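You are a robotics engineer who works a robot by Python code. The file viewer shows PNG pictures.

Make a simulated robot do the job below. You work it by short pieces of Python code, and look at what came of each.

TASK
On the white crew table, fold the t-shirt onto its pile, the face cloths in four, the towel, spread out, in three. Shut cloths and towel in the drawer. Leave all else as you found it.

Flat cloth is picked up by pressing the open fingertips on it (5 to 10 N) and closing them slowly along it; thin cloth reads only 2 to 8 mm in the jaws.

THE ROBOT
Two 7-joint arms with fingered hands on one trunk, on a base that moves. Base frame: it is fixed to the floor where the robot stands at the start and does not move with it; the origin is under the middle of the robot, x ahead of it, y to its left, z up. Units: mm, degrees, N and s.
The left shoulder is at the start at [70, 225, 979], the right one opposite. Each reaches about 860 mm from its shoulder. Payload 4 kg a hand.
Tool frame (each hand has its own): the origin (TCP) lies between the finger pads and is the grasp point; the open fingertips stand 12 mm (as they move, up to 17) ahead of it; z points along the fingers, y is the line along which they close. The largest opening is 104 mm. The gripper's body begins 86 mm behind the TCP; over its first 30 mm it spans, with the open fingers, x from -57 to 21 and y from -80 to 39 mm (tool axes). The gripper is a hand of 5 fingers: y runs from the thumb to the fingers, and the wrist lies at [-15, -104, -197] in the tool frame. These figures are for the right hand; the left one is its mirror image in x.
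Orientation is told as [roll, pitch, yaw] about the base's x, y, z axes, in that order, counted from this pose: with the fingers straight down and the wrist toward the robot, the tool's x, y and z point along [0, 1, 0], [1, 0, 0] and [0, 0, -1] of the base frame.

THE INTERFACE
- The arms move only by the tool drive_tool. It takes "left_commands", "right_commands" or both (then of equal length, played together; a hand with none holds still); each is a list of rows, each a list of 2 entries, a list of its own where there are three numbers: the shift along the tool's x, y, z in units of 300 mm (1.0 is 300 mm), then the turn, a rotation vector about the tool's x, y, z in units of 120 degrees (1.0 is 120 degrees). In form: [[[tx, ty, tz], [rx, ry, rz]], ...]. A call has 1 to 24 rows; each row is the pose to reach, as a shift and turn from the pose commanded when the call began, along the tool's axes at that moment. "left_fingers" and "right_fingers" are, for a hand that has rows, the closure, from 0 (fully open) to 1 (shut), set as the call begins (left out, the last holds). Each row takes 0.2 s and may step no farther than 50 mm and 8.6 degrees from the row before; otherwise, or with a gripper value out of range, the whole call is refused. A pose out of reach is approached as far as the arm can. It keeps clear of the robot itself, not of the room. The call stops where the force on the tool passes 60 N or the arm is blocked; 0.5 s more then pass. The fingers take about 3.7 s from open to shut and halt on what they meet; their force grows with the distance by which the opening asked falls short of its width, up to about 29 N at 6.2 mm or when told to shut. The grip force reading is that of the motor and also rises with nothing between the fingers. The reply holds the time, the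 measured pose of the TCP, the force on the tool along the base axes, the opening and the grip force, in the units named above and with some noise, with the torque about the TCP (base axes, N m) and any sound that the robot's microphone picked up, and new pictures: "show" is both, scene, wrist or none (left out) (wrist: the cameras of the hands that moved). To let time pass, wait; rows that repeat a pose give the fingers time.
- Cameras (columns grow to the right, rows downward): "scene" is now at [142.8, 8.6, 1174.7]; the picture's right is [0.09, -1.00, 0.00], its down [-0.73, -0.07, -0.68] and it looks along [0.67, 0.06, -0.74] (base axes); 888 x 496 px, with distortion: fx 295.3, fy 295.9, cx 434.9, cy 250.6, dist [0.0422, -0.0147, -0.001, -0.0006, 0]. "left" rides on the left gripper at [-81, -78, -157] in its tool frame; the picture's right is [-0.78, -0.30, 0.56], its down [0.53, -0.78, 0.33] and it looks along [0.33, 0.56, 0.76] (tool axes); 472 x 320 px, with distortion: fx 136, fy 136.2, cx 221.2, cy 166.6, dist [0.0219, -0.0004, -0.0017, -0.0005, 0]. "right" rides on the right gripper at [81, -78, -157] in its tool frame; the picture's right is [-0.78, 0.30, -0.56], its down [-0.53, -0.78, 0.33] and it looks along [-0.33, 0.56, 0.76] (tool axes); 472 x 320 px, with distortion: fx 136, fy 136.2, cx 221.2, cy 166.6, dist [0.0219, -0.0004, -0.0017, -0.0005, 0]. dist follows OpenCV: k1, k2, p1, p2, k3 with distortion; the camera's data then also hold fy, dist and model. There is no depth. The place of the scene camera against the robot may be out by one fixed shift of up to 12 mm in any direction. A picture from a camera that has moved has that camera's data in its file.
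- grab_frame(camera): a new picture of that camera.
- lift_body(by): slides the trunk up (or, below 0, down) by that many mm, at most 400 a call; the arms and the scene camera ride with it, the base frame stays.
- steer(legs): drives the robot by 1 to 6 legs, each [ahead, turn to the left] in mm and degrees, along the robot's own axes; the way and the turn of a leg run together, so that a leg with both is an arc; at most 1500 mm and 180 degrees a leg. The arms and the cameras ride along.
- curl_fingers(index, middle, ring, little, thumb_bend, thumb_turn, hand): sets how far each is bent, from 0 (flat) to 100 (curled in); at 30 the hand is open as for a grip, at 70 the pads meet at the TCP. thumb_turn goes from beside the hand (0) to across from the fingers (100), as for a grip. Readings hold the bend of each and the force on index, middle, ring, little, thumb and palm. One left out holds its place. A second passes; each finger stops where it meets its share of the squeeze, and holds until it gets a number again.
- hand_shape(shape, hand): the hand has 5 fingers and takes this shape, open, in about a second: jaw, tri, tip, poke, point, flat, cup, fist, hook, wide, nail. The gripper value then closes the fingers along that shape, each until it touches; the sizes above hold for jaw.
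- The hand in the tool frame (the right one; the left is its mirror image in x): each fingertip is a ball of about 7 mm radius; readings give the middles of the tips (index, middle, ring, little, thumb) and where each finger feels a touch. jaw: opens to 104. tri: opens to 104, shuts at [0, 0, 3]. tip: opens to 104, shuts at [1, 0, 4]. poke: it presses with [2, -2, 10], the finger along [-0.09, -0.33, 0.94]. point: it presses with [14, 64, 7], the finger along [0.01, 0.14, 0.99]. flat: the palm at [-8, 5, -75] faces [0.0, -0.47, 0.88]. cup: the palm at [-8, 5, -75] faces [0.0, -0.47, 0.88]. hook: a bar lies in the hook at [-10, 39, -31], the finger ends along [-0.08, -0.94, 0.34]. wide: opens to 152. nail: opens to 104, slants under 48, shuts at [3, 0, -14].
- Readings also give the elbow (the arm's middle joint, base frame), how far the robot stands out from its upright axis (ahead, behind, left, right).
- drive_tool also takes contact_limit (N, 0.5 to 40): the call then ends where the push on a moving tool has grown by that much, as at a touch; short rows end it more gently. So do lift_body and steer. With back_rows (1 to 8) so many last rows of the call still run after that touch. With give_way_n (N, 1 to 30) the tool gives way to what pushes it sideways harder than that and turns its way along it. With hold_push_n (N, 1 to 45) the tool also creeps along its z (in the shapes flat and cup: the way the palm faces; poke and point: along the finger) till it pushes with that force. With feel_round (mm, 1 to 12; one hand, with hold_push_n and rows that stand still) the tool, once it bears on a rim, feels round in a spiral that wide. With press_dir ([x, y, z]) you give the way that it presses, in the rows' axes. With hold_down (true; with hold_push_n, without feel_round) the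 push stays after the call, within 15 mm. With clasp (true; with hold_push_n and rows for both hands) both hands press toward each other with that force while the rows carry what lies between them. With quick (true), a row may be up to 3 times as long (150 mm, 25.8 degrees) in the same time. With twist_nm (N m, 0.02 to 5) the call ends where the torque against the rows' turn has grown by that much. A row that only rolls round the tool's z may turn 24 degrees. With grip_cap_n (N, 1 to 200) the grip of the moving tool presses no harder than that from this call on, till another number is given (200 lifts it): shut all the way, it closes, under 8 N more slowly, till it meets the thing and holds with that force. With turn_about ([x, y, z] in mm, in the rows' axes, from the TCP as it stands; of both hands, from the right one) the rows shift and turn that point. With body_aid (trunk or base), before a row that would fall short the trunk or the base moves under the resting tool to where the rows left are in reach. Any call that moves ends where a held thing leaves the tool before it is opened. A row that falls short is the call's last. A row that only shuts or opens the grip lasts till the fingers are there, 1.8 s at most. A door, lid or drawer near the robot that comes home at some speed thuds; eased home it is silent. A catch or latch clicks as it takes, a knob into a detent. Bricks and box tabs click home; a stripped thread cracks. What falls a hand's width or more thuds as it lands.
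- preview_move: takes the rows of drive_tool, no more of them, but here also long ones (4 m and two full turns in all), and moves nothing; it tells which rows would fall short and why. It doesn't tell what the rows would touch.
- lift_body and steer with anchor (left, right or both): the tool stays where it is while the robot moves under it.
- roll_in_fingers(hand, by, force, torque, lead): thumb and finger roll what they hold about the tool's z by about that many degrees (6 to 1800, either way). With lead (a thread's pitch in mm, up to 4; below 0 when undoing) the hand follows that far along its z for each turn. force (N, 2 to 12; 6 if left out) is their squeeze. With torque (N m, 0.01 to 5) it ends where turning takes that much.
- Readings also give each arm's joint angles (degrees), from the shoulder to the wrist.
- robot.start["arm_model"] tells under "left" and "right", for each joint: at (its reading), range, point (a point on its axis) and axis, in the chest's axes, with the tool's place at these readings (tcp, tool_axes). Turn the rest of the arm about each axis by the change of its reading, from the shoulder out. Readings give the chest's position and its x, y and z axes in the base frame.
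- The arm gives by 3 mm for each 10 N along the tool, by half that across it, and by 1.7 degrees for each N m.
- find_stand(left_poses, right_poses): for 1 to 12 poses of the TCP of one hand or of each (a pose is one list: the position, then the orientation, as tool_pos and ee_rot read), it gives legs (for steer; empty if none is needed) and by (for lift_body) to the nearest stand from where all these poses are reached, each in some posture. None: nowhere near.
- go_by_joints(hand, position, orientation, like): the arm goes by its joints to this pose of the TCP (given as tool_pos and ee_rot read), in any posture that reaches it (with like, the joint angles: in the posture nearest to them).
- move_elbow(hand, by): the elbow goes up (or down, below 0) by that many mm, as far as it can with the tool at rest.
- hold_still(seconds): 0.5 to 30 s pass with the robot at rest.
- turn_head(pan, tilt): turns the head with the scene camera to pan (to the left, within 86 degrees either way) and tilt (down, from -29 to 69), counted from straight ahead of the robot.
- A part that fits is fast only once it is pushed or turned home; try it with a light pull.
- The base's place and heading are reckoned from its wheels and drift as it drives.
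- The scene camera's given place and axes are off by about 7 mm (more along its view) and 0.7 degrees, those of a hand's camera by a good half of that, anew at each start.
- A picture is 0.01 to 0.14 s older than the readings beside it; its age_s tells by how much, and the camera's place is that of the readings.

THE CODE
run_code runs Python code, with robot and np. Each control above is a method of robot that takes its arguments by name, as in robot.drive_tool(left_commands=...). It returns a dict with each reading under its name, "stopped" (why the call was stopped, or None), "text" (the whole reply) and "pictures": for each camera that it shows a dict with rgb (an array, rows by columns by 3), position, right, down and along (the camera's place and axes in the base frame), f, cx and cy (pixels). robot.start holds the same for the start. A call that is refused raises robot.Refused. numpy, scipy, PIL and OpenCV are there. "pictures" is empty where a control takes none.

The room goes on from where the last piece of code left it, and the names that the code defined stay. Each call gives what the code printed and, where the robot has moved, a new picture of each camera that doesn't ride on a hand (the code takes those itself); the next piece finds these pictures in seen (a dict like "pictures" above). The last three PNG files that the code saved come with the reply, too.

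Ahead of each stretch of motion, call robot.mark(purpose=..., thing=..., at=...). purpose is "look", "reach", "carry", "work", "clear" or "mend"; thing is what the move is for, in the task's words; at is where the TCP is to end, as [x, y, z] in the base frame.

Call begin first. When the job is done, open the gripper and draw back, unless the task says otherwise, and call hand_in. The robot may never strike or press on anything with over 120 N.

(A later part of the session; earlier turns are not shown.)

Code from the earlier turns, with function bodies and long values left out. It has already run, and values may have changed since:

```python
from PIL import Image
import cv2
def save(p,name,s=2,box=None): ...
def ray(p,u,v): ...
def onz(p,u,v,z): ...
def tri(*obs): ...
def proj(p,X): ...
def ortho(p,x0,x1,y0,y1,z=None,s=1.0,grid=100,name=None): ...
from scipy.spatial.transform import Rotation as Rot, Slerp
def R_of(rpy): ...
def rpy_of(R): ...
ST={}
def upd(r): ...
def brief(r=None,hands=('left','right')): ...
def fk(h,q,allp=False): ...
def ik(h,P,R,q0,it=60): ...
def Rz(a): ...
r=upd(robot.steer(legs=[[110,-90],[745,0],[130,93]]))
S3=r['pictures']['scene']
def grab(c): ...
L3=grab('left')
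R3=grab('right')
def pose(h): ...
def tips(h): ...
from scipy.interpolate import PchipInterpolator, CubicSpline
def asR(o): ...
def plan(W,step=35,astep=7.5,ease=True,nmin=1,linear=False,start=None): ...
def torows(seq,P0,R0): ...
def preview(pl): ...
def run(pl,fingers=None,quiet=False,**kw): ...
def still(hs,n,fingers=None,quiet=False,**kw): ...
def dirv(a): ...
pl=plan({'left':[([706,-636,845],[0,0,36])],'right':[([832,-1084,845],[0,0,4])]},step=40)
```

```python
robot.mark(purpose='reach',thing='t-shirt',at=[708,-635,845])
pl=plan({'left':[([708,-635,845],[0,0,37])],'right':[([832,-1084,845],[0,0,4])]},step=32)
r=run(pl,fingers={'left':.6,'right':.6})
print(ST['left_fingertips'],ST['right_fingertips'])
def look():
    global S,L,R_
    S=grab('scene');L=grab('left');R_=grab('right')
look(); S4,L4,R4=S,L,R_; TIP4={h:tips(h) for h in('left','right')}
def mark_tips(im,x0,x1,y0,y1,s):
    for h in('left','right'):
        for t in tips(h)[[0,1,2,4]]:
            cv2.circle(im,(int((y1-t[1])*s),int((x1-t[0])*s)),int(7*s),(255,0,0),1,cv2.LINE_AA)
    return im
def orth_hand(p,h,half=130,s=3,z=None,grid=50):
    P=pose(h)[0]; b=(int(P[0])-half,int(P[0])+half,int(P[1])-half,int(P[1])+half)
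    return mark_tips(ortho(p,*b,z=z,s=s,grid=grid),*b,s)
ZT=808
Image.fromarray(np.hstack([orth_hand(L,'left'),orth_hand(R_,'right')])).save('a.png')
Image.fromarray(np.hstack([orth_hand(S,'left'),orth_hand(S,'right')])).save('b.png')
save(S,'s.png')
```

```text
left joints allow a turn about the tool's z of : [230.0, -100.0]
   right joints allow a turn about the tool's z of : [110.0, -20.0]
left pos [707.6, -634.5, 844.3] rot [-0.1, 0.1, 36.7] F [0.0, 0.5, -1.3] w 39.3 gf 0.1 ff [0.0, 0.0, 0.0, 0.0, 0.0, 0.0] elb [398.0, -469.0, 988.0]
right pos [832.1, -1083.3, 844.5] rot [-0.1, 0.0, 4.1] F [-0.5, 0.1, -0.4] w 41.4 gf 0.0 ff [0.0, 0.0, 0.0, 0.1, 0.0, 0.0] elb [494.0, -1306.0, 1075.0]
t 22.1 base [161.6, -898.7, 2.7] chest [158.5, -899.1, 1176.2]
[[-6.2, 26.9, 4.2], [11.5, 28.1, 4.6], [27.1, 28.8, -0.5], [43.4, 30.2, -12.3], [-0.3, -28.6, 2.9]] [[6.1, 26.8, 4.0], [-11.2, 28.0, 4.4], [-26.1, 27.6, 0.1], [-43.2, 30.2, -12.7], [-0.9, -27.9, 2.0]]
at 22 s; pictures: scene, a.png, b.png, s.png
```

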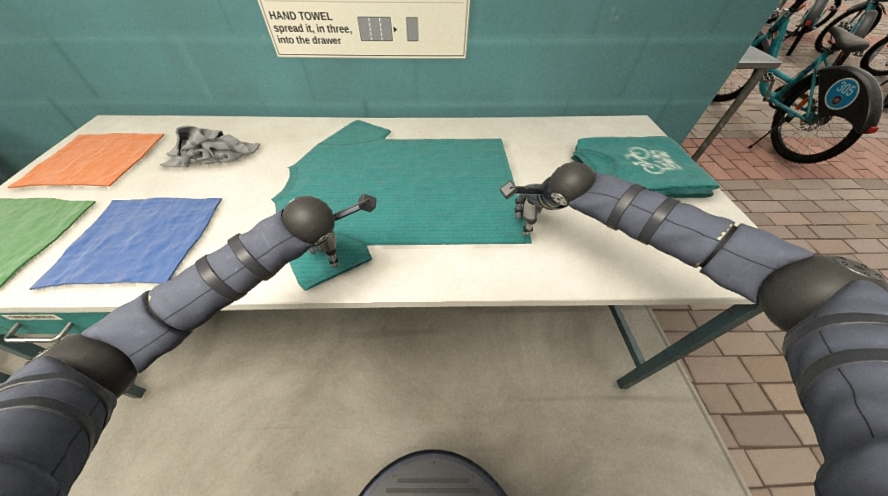

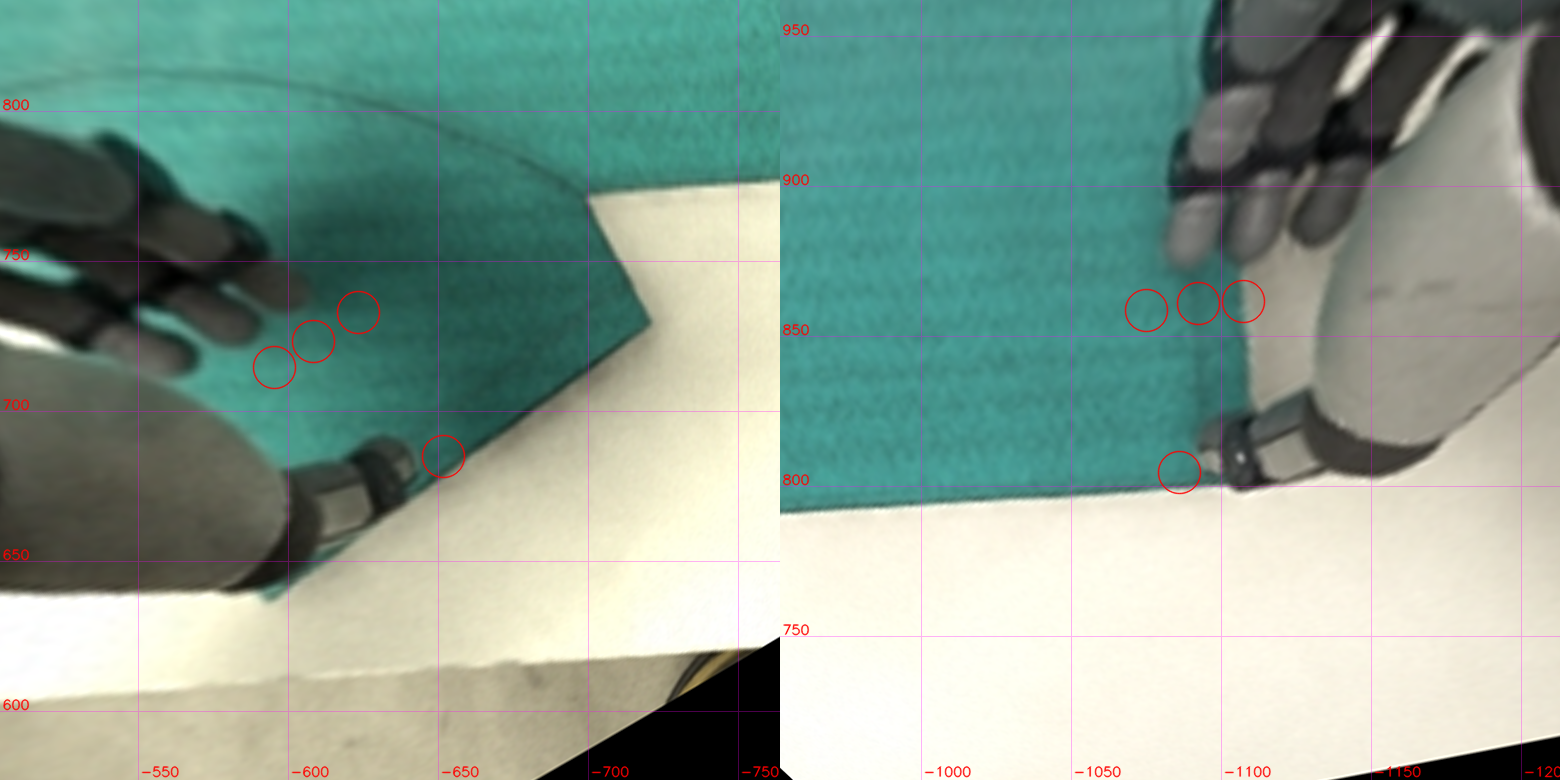

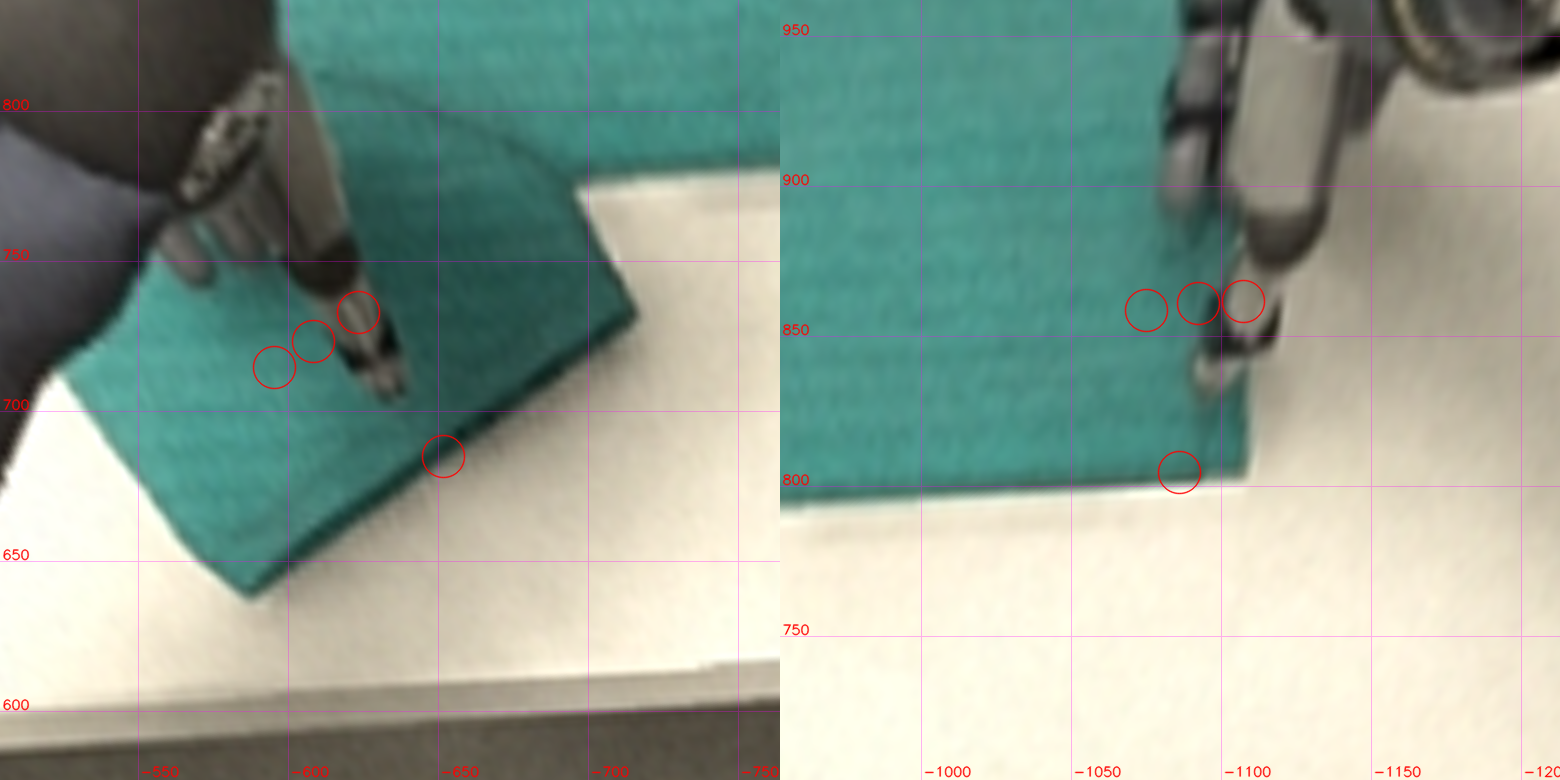

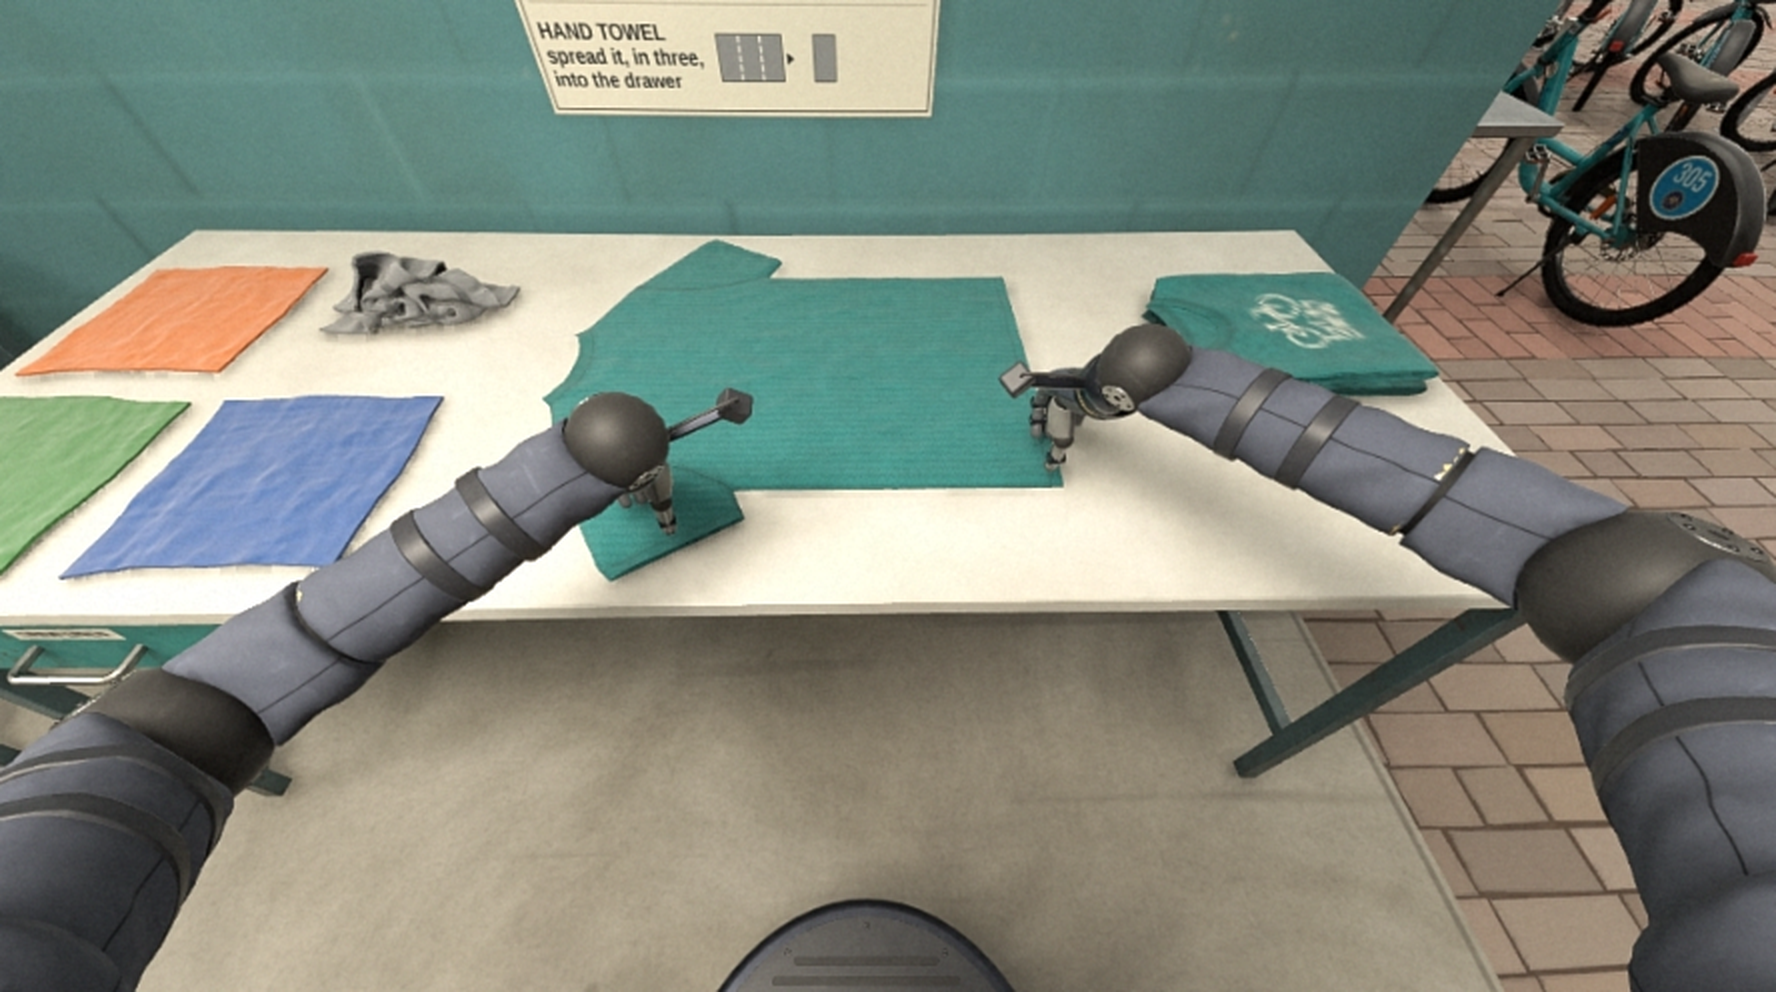

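```python
robot.mark(purpose='reach',thing='t-shirt',at=[709,-634,820])
pl=plan({'left':[([709,-634,828],[0,-1.5,37])],'right':[([834,-1083,828],[0,-1.5,4])]},step=10)
print(R_of([0,-1.5,0])@np.array([0,-28,2.5]),R_of([0,-1.5,0])@np.array([0,28,4.3]))
r=run(pl,quiet=True)
r=still(['left','right'],8,hold_push_n=7)
print(tips('left'),tips('right'))
```

```text
[-27.92496273   0.          -3.23209787] [28.10296598  0.         -3.56557194]
   left_mean force : [0.11, -0.13, 2.28]
   right_mean force : [-0.37, 0.05, 2.59]
   left joints allow a turn about the tool's z of : [230.0, -100.0]
   right joints allow a turn about the tool's z of : [100.0, -20.0]
left pos [710.1, -634.4, 813.8] rot [-0.3, -1.6, 37.2] F [1.0, -0.4, 6.4] w 40.7 gf 0.0 ff [0.1, 0.0, 0.1, 0.0, 0.0, 0.1] elb [391.0, -474.0, 976.0]
right pos [834.8, -1082.8, 813.4] rot [0.0, -1.6, 4.1] F [-0.2, 0.8, 7.9] w 41.4 gf 0.0 ff [0.0, 0.1, 0.1, 0.0, 0.1, 0.0] elb [492.0, -1300.0, 1060.0]
t 25.1 base [161.6, -898.7, 2.7] chest [156.7, -899.3, 1176.3]
[[ 735.37274626 -623.02820623  810.38523747]
 [ 725.63917533 -608.19793514  809.92626444]
 [ 716.63715915 -595.41262937  814.9621021 ]
 [ 707.59914576 -581.73180483  826.71111713]
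 [ 687.58314528 -651.88691455  810.10418171]] [[  861.19625712 -1074.79224148   810.14985946]
 [  863.64076526 -1091.96140502   809.78352138]
 [  864.18750064 -1106.86044471   814.07067622]
 [  867.64595955 -1123.75641419   826.93828195]
 [  807.10230017 -1085.68770502   810.62176605]]
at 25 s; pictures: scene
```

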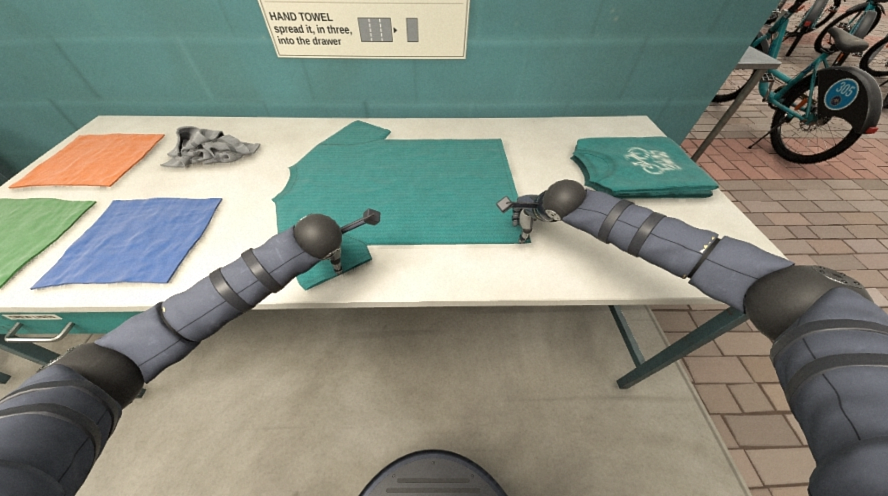

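```python
r=still(['left','right'],10,fingers={'left':1,'right':1},hold_push_n=7)
print(ST['left_fingertips'],ST['right_fingertips'])
look()
def hands_pic(name='h.png',s=5):
    a=Image.fromarray(L['rgb']).crop((150,90,330,270)).resize((180*s,180*s),Image.LANCZOS)
    b=Image.fromarray(R_['rgb']).crop((112,90,292,270)).resize((180*s,180*s),Image.LANCZOS)
    Image.fromarray(np.hstack([np.array(a),np.array(b)])).save(name)
hands_pic()
save(S,'s.png',5,(250,170,600,310))
```

```text
left_mean force : [-0.39, -0.58, 6.41]
   right_mean force : [-0.09, -0.34, 6.85]
   left joints allow a turn about the tool's z of : [230.0, -40.0]
   right joints allow a turn about the tool's z of : [100.0, -20.0]
left pos [709.7, -634.6, 813.4] rot [-0.3, -1.9, 37.2] F [-0.6, -0.6, 8.5] w 0.0 gf 29.1 ff [0.0, 0.0, 0.0, 0.0, 0.1, 0.0] elb [391.0, -474.0, 975.0]
right pos [834.4, -1083.1, 813.5] rot [0.0, -2.0, 4.1] F [0.0, -0.4, 6.6] w 0.0 gf 28.9 ff [0.0, 0.1, 0.0, 0.0, 0.0, 0.1] elb [491.0, -1301.0, 1060.0]
t 29.4 base [161.6, -898.7, 2.7] chest [156.5, -899.3, 1176.2]
[[-5.3, 2.9, 4.0], [10.5, 1.1, 4.3], [27.0, -1.0, 1.1], [43.5, 1.8, -12.8], [-0.2, -11.7, 3.3]] [[7.0, 4.4, 4.5], [-10.0, 4.4, 3.9], [-27.0, -0.6, 1.3], [-42.3, 2.0, -13.0], [-1.0, -6.3, 3.2]]
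at 30 s; pictures: scene, h.png, s.png
```

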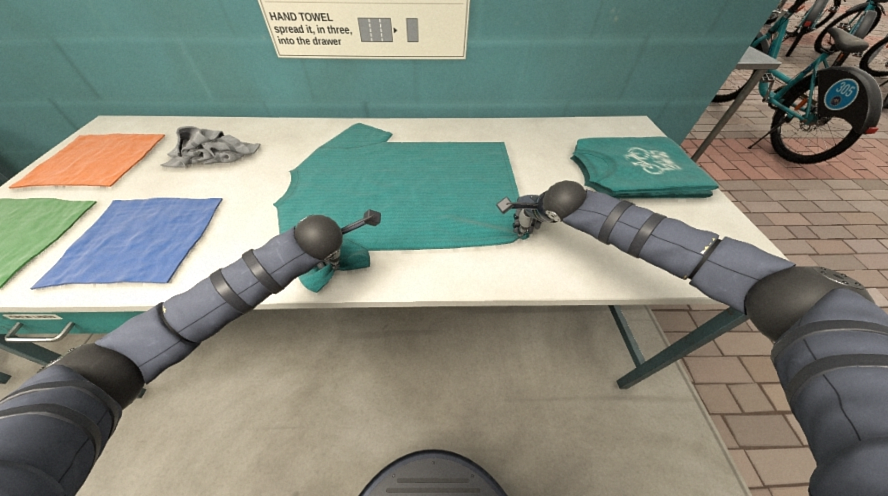

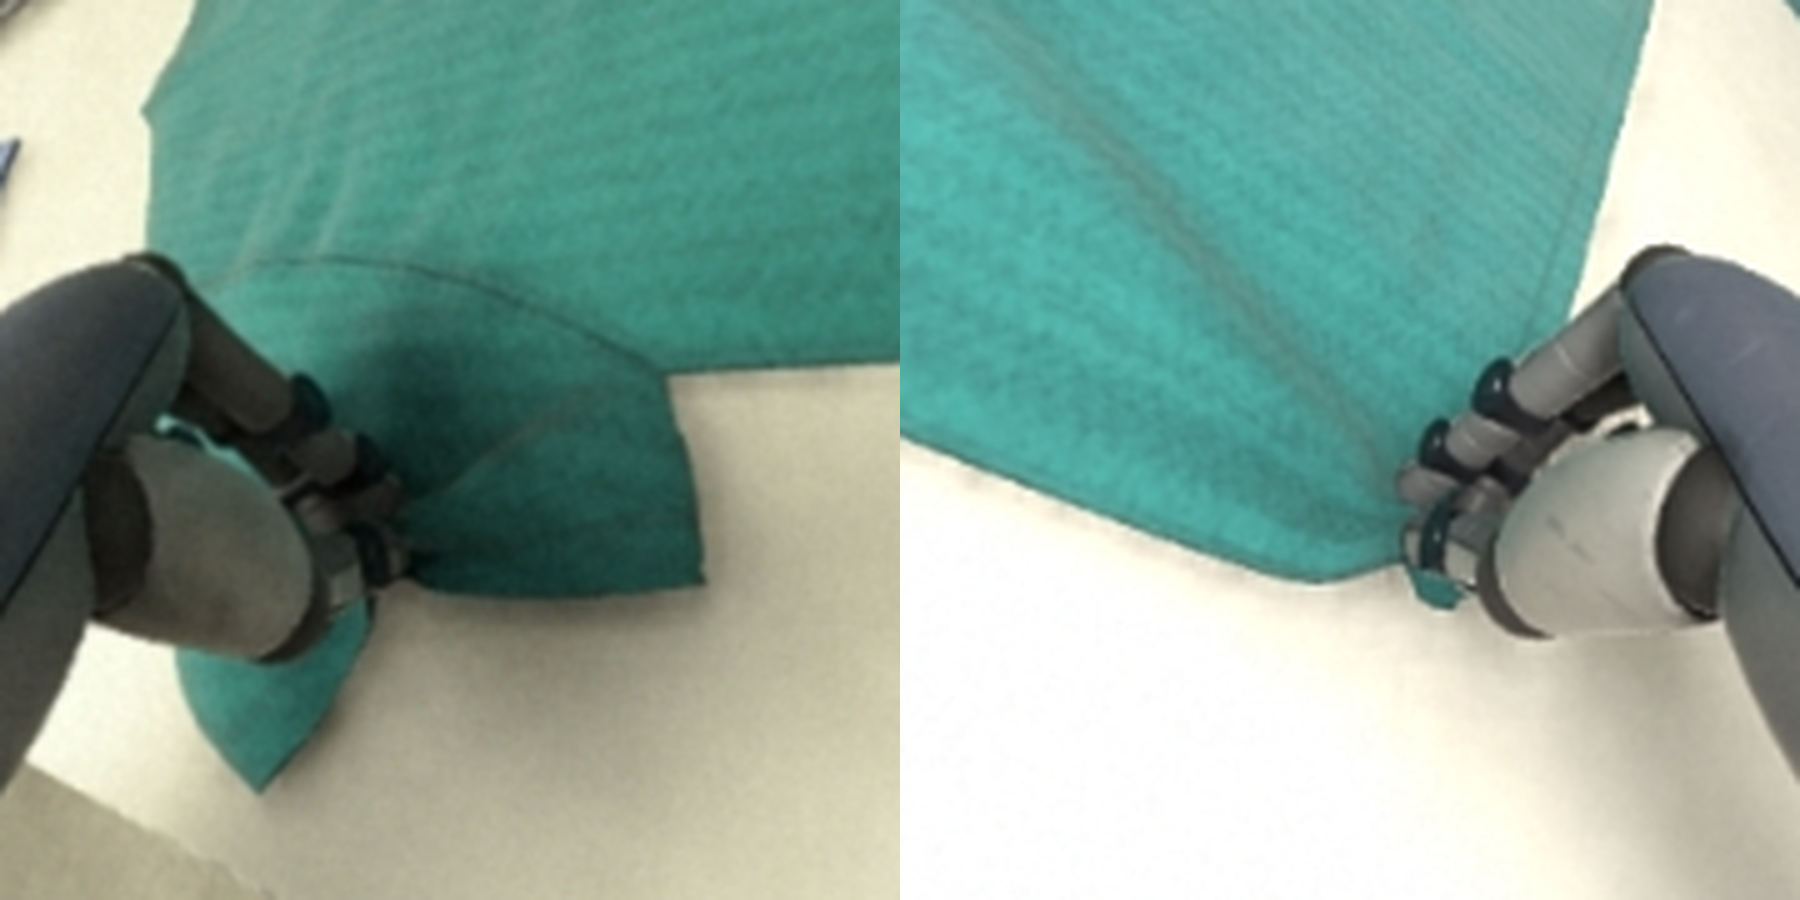

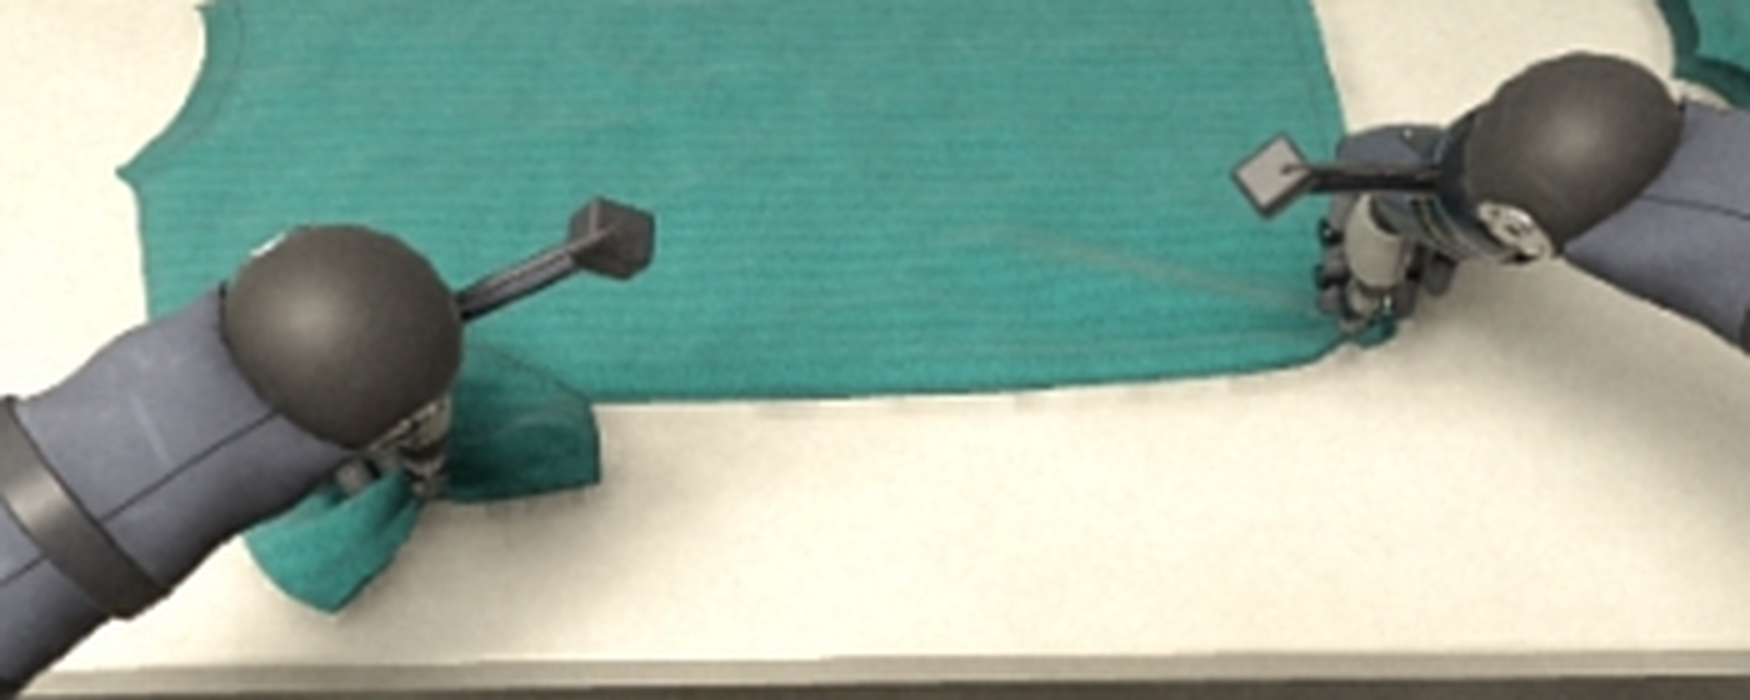

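```python
ZT=804
robot.mark(purpose='work',thing='t-shirt',at=[525,-648,850])
U=dirv(3.9); V=dirv(93.9); Z=np.array([0,0,1.])
PL0,_=pose('left'); PR0,_=pose('right')
pl=plan({'left':[(PL0+12*Z-5*U,[0,-1.5,37]),(PL0+28*Z-45*U,[0,-1.5,37])],'right':[(PR0+12*Z-5*U,[0,-1.5,4]),(PR0+28*Z-45*U,[0,-1.5,4])]},step=14)
r=run(pl); look(); hands_pic()
ortho(S,500,1500,-1800,-200,s=1,name='a.png');
```

```text
left joints allow a turn about the tool's z of : [250.0, -20.0]
   right joints allow a turn about the tool's z of : [140.0, -30.0]
left pos [665.8, -636.8, 836.2] rot [0.2, -1.1, 37.2] F [1.6, -0.2, -0.3] w 0.0 gf 28.8 ff [0.0, 0.0, 0.1, 0.1, 0.0, 0.0] elb [373.0, -458.0, 978.0]
right pos [790.0, -1086.1, 835.6] rot [0.0, -1.0, 4.1] F [0.2, 0.7, -1.0] w 0.0 gf 29.4 ff [0.0, 0.1, 0.1, 0.0, 0.1, 0.1] elb [470.0, -1332.0, 1070.0]
t 31.4 base [161.6, -898.7, 2.7] chest [158.9, -899.0, 1176.2]
at 32 s; pictures: scene, h.png, a.png
```

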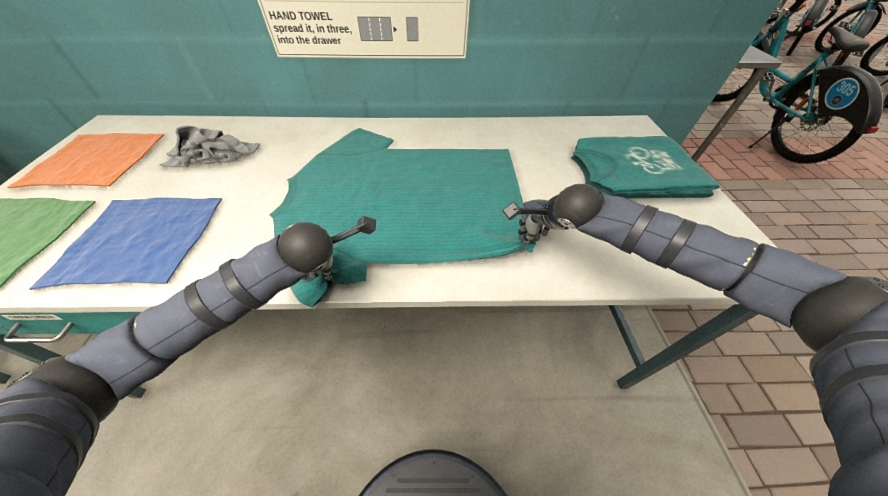

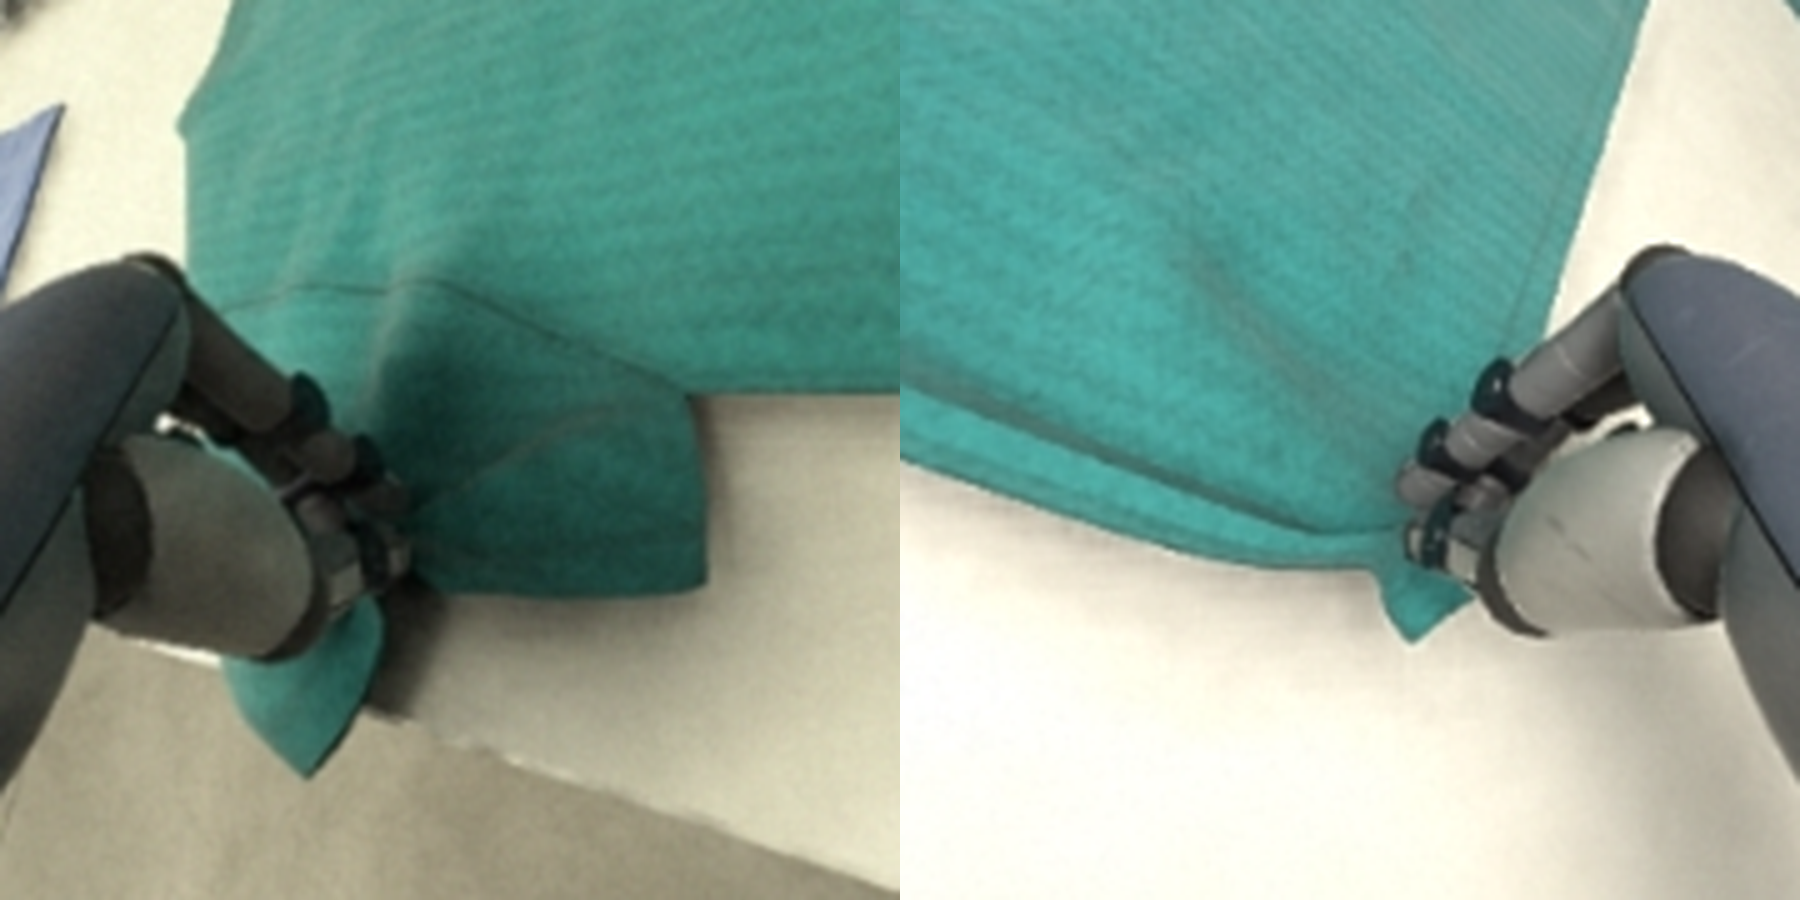

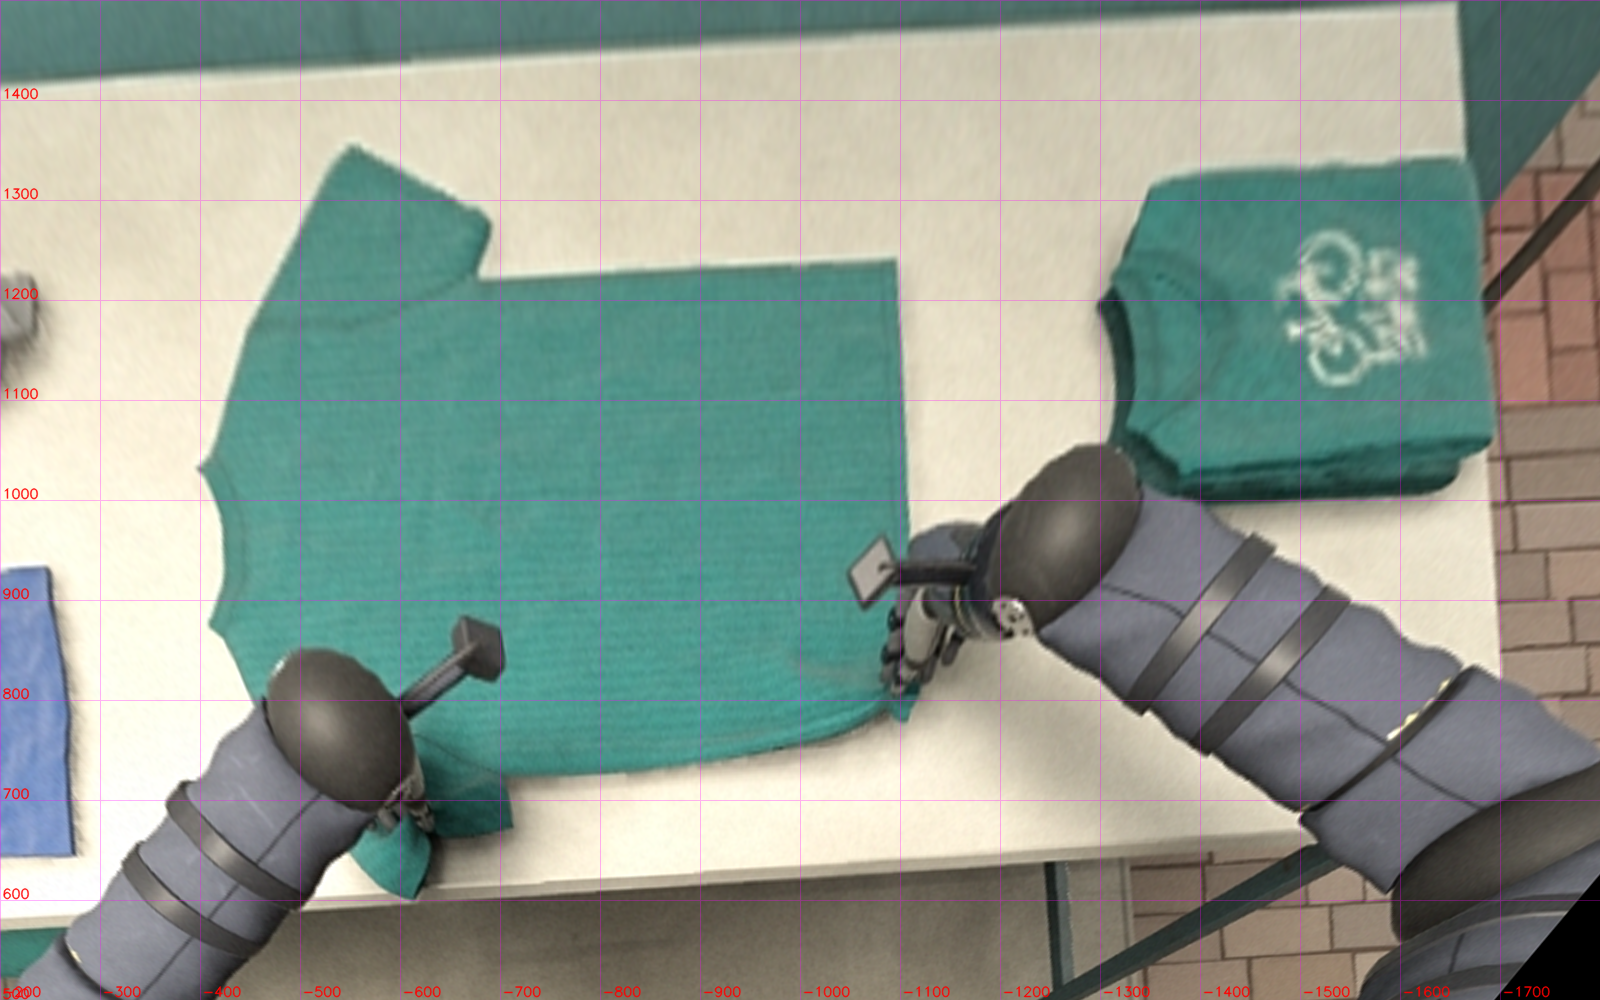

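```python
PL1,_=pose('left'); PR1,_=pose('right')
pl=plan({'left':[(PL1-150*U+8*Z+4*V,[0,-1,30])],'right':[(PR1-153*U+8*Z+4*V,[0,-1,4])]},step=24)
pv=preview(pl)
if 'every row' in pv['text']:
    r=run(pl); look(); hands_pic()
    ortho(S,400,1400,-1800,-200,s=1,name='a.png');
```

```text
PREVIEW: every row is in reach
left fingertips at the last pose, as now bent (base frame): [[520.0, -647.0, 841.0], [511.0, -634.0, 841.0], [501.0, -620.0, 844.0], [495.0, -605.0, 858.0], [506.0, -649.0, 841.0]]
right fingertips at the last pose, as now bent (base frame): [[641.0, -1085.0, 839.0], [643.0, -1101.0, 840.0], [638.0, -1119.0, 843.0], [640.0, -1134.0, 857.0], [631.0, -1093.0, 841.0]]
   left joints allow a turn about the tool's z of : [10.0, -10.0]
   right joints allow a turn about the tool's z of : [300.0, -40.0]
left pos [515.0, -643.3, 844.4] rot [0.4, -0.7, 29.8] F [-0.3, -0.4, -0.6] w 0.0 gf 28.5 ff [0.1, 0.0, 0.0, 0.1, 0.0, 0.1] elb [292.0, -402.0, 1000.0]
right pos [636.9, -1092.1, 843.5] rot [0.0, -0.8, 3.6] F [0.2, 1.0, -1.2] w 0.0 gf 28.6 ff [0.0, 0.0, 0.0, 0.0, 0.0, 0.0] elb [400.0, -1393.0, 1080.0]
t 33.6 base [161.6, -898.7, 2.7] chest [158.8, -899.1, 1177.4]
at 34 s; pictures: scene, h.png, a.png
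```

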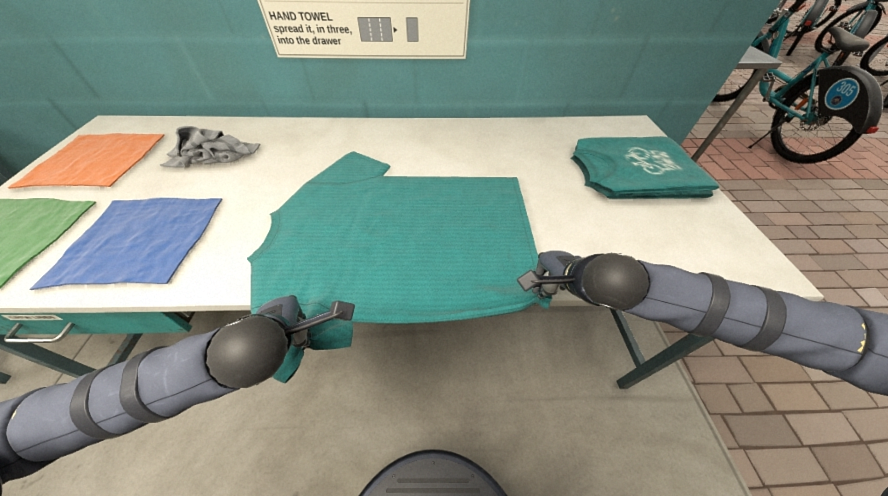

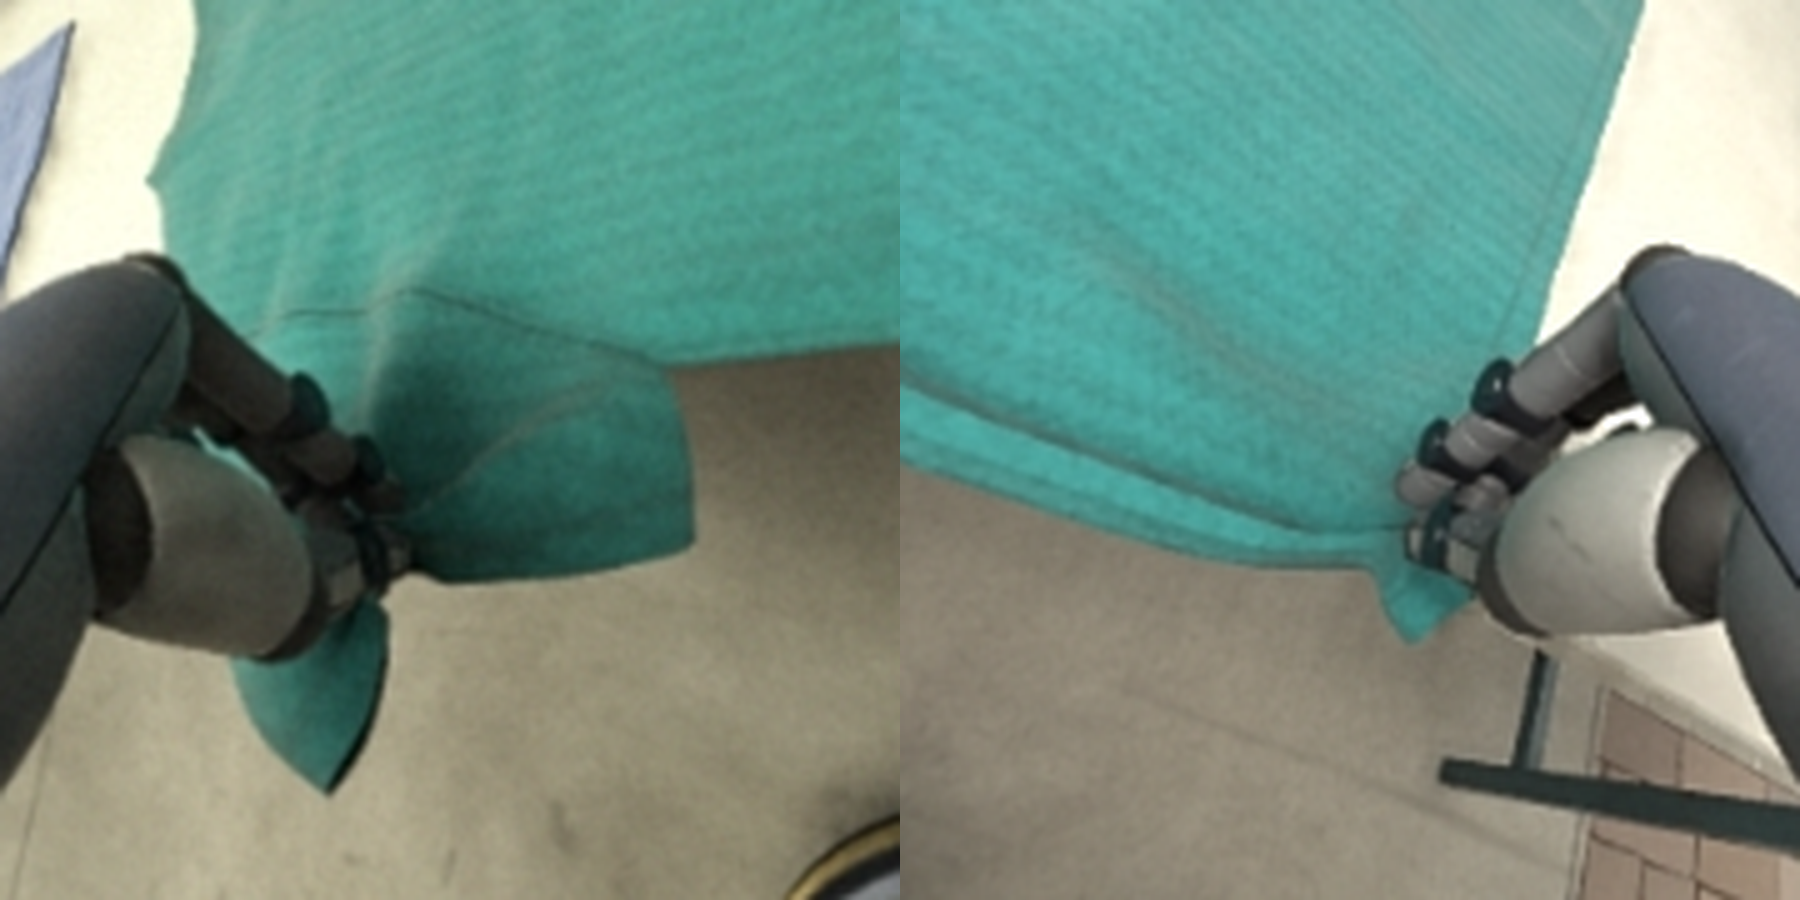

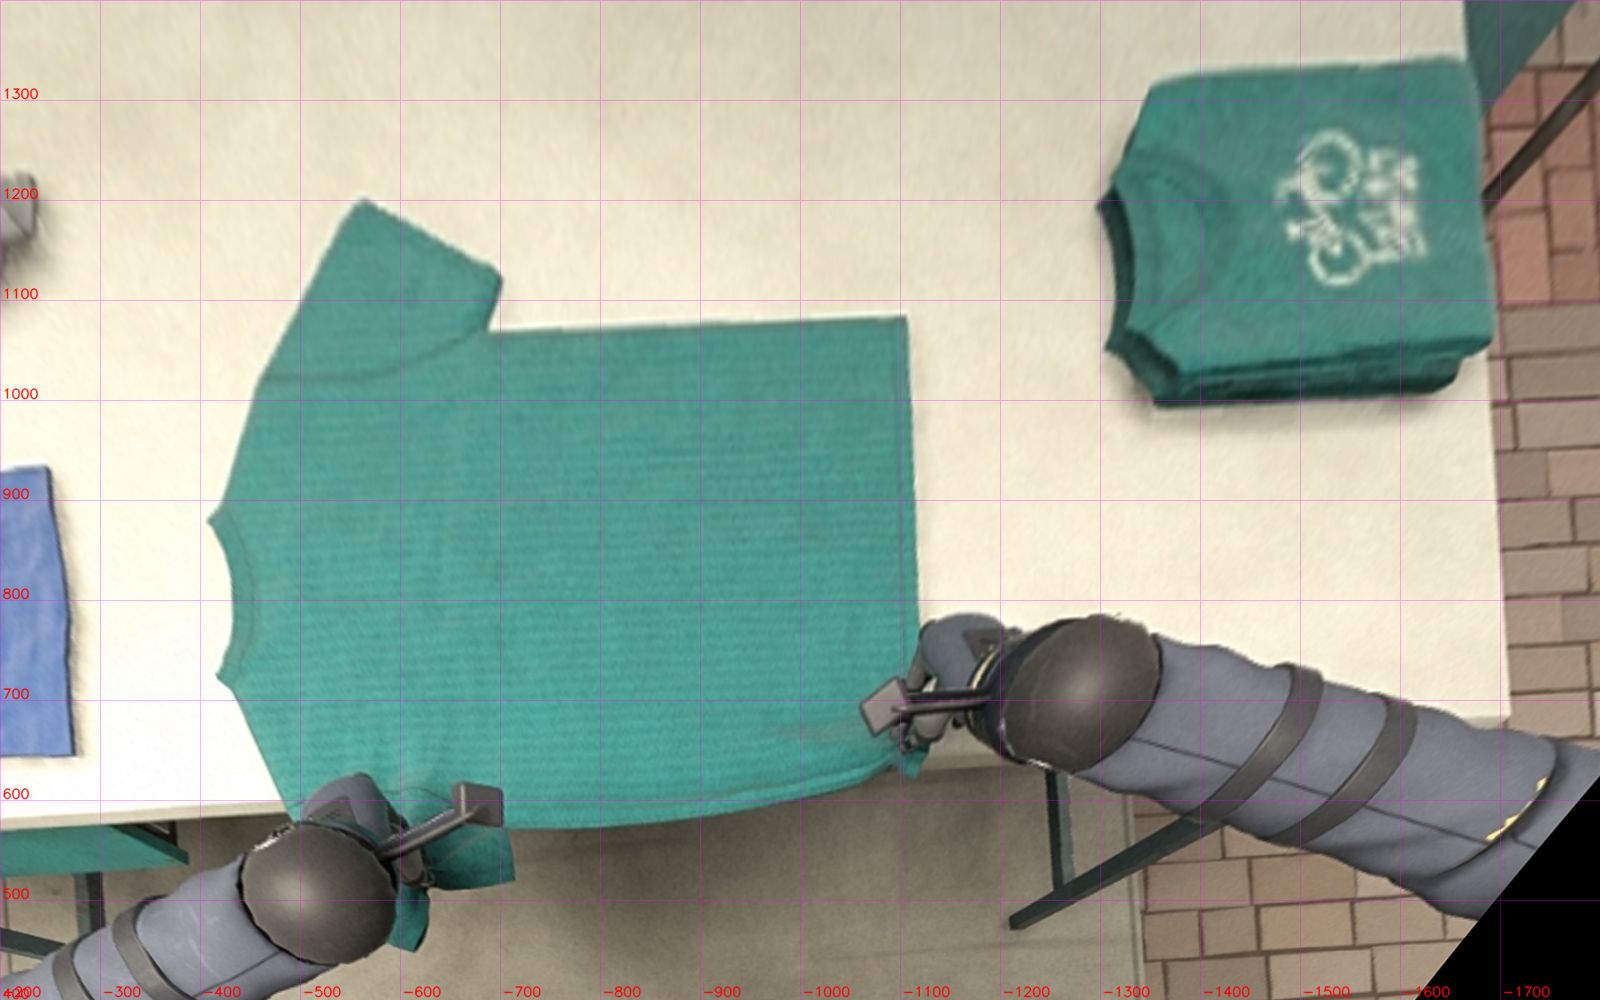

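```python
U=dirv(2.3); V=dirv(92.3)
def tiltR(yaw,tilt,axis):
    return Rot.from_rotvec(np.radians(tilt)*np.array(axis)).as_matrix()@R_of([0,0,yaw])
PL1,_=pose('left'); PR1,_=pose('right')
def arc(P0,P1,h,n=6):
    P0=np.array(P0,float);P1=np.array(P1,float); out=[]
    for i in range(1,n+1):
        a=np.pi*i/n; s=(1-np.cos(a))/2
        out.append(P0+(P1-P0)*s+Z*h*np.sin(a))
    return out
PLt=PL1+316*U; PLt[2]=836
PRt=PR1+112*U-3*V; PRt[2]=834
aL=arc(PL1,PLt,118); aR=arc(PR1,PRt,36)
WL=[(p,tiltR(30-58*(i+1)/6,25*(i+1)/6,V)) for i,p in enumerate(aL)]
WR=[(p,tiltR(3,28*(i+1)/6,V)) for i,p in enumerate(aR)]
pl=plan({'left':WL,'right':WR},step=26)
print(len(pl['left']),PLt,PRt)
robot.mark(purpose='work',thing='t-shirt',at=PLt.round().tolist())
pv=preview(pl)
if 'every row' in pv['text']:
    r=run(pl); look(); hands_pic()
    ortho(S,500,1300,-1300,-300,s=1.5,name='a.png');
```

```text
18 [ 830.74542886 -630.61835356  836.        ] [  748.93016763 -1090.60282242   834.        ]
PREVIEW: left hand would fall short: row 2 (row 2: joint 4 at its end (1 is at the shoulder); short by 27.0 mm and 4.0 degrees; another posture of the arm reaches the last pose; with body_aid the robot looks for a place from which the rows are in reach)
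left fingertips at the last pose, as now bent (base frame): [[829.0, -636.0, 835.0], [834.0, -622.0, 832.0], [841.0, -606.0, 832.0], [856.0, -593.0, 840.0], [821.0, -625.0, 840.0]]
right fingertips at the last pose, as now bent (base frame): [[751.0, -1083.0, 828.0], [752.0, -1100.0, 829.0], [749.0, -1117.0, 834.0], [758.0, -1132.0, 845.0], [742.0, -1091.0, 835.0]]
at 34 s; pictures: scene
```

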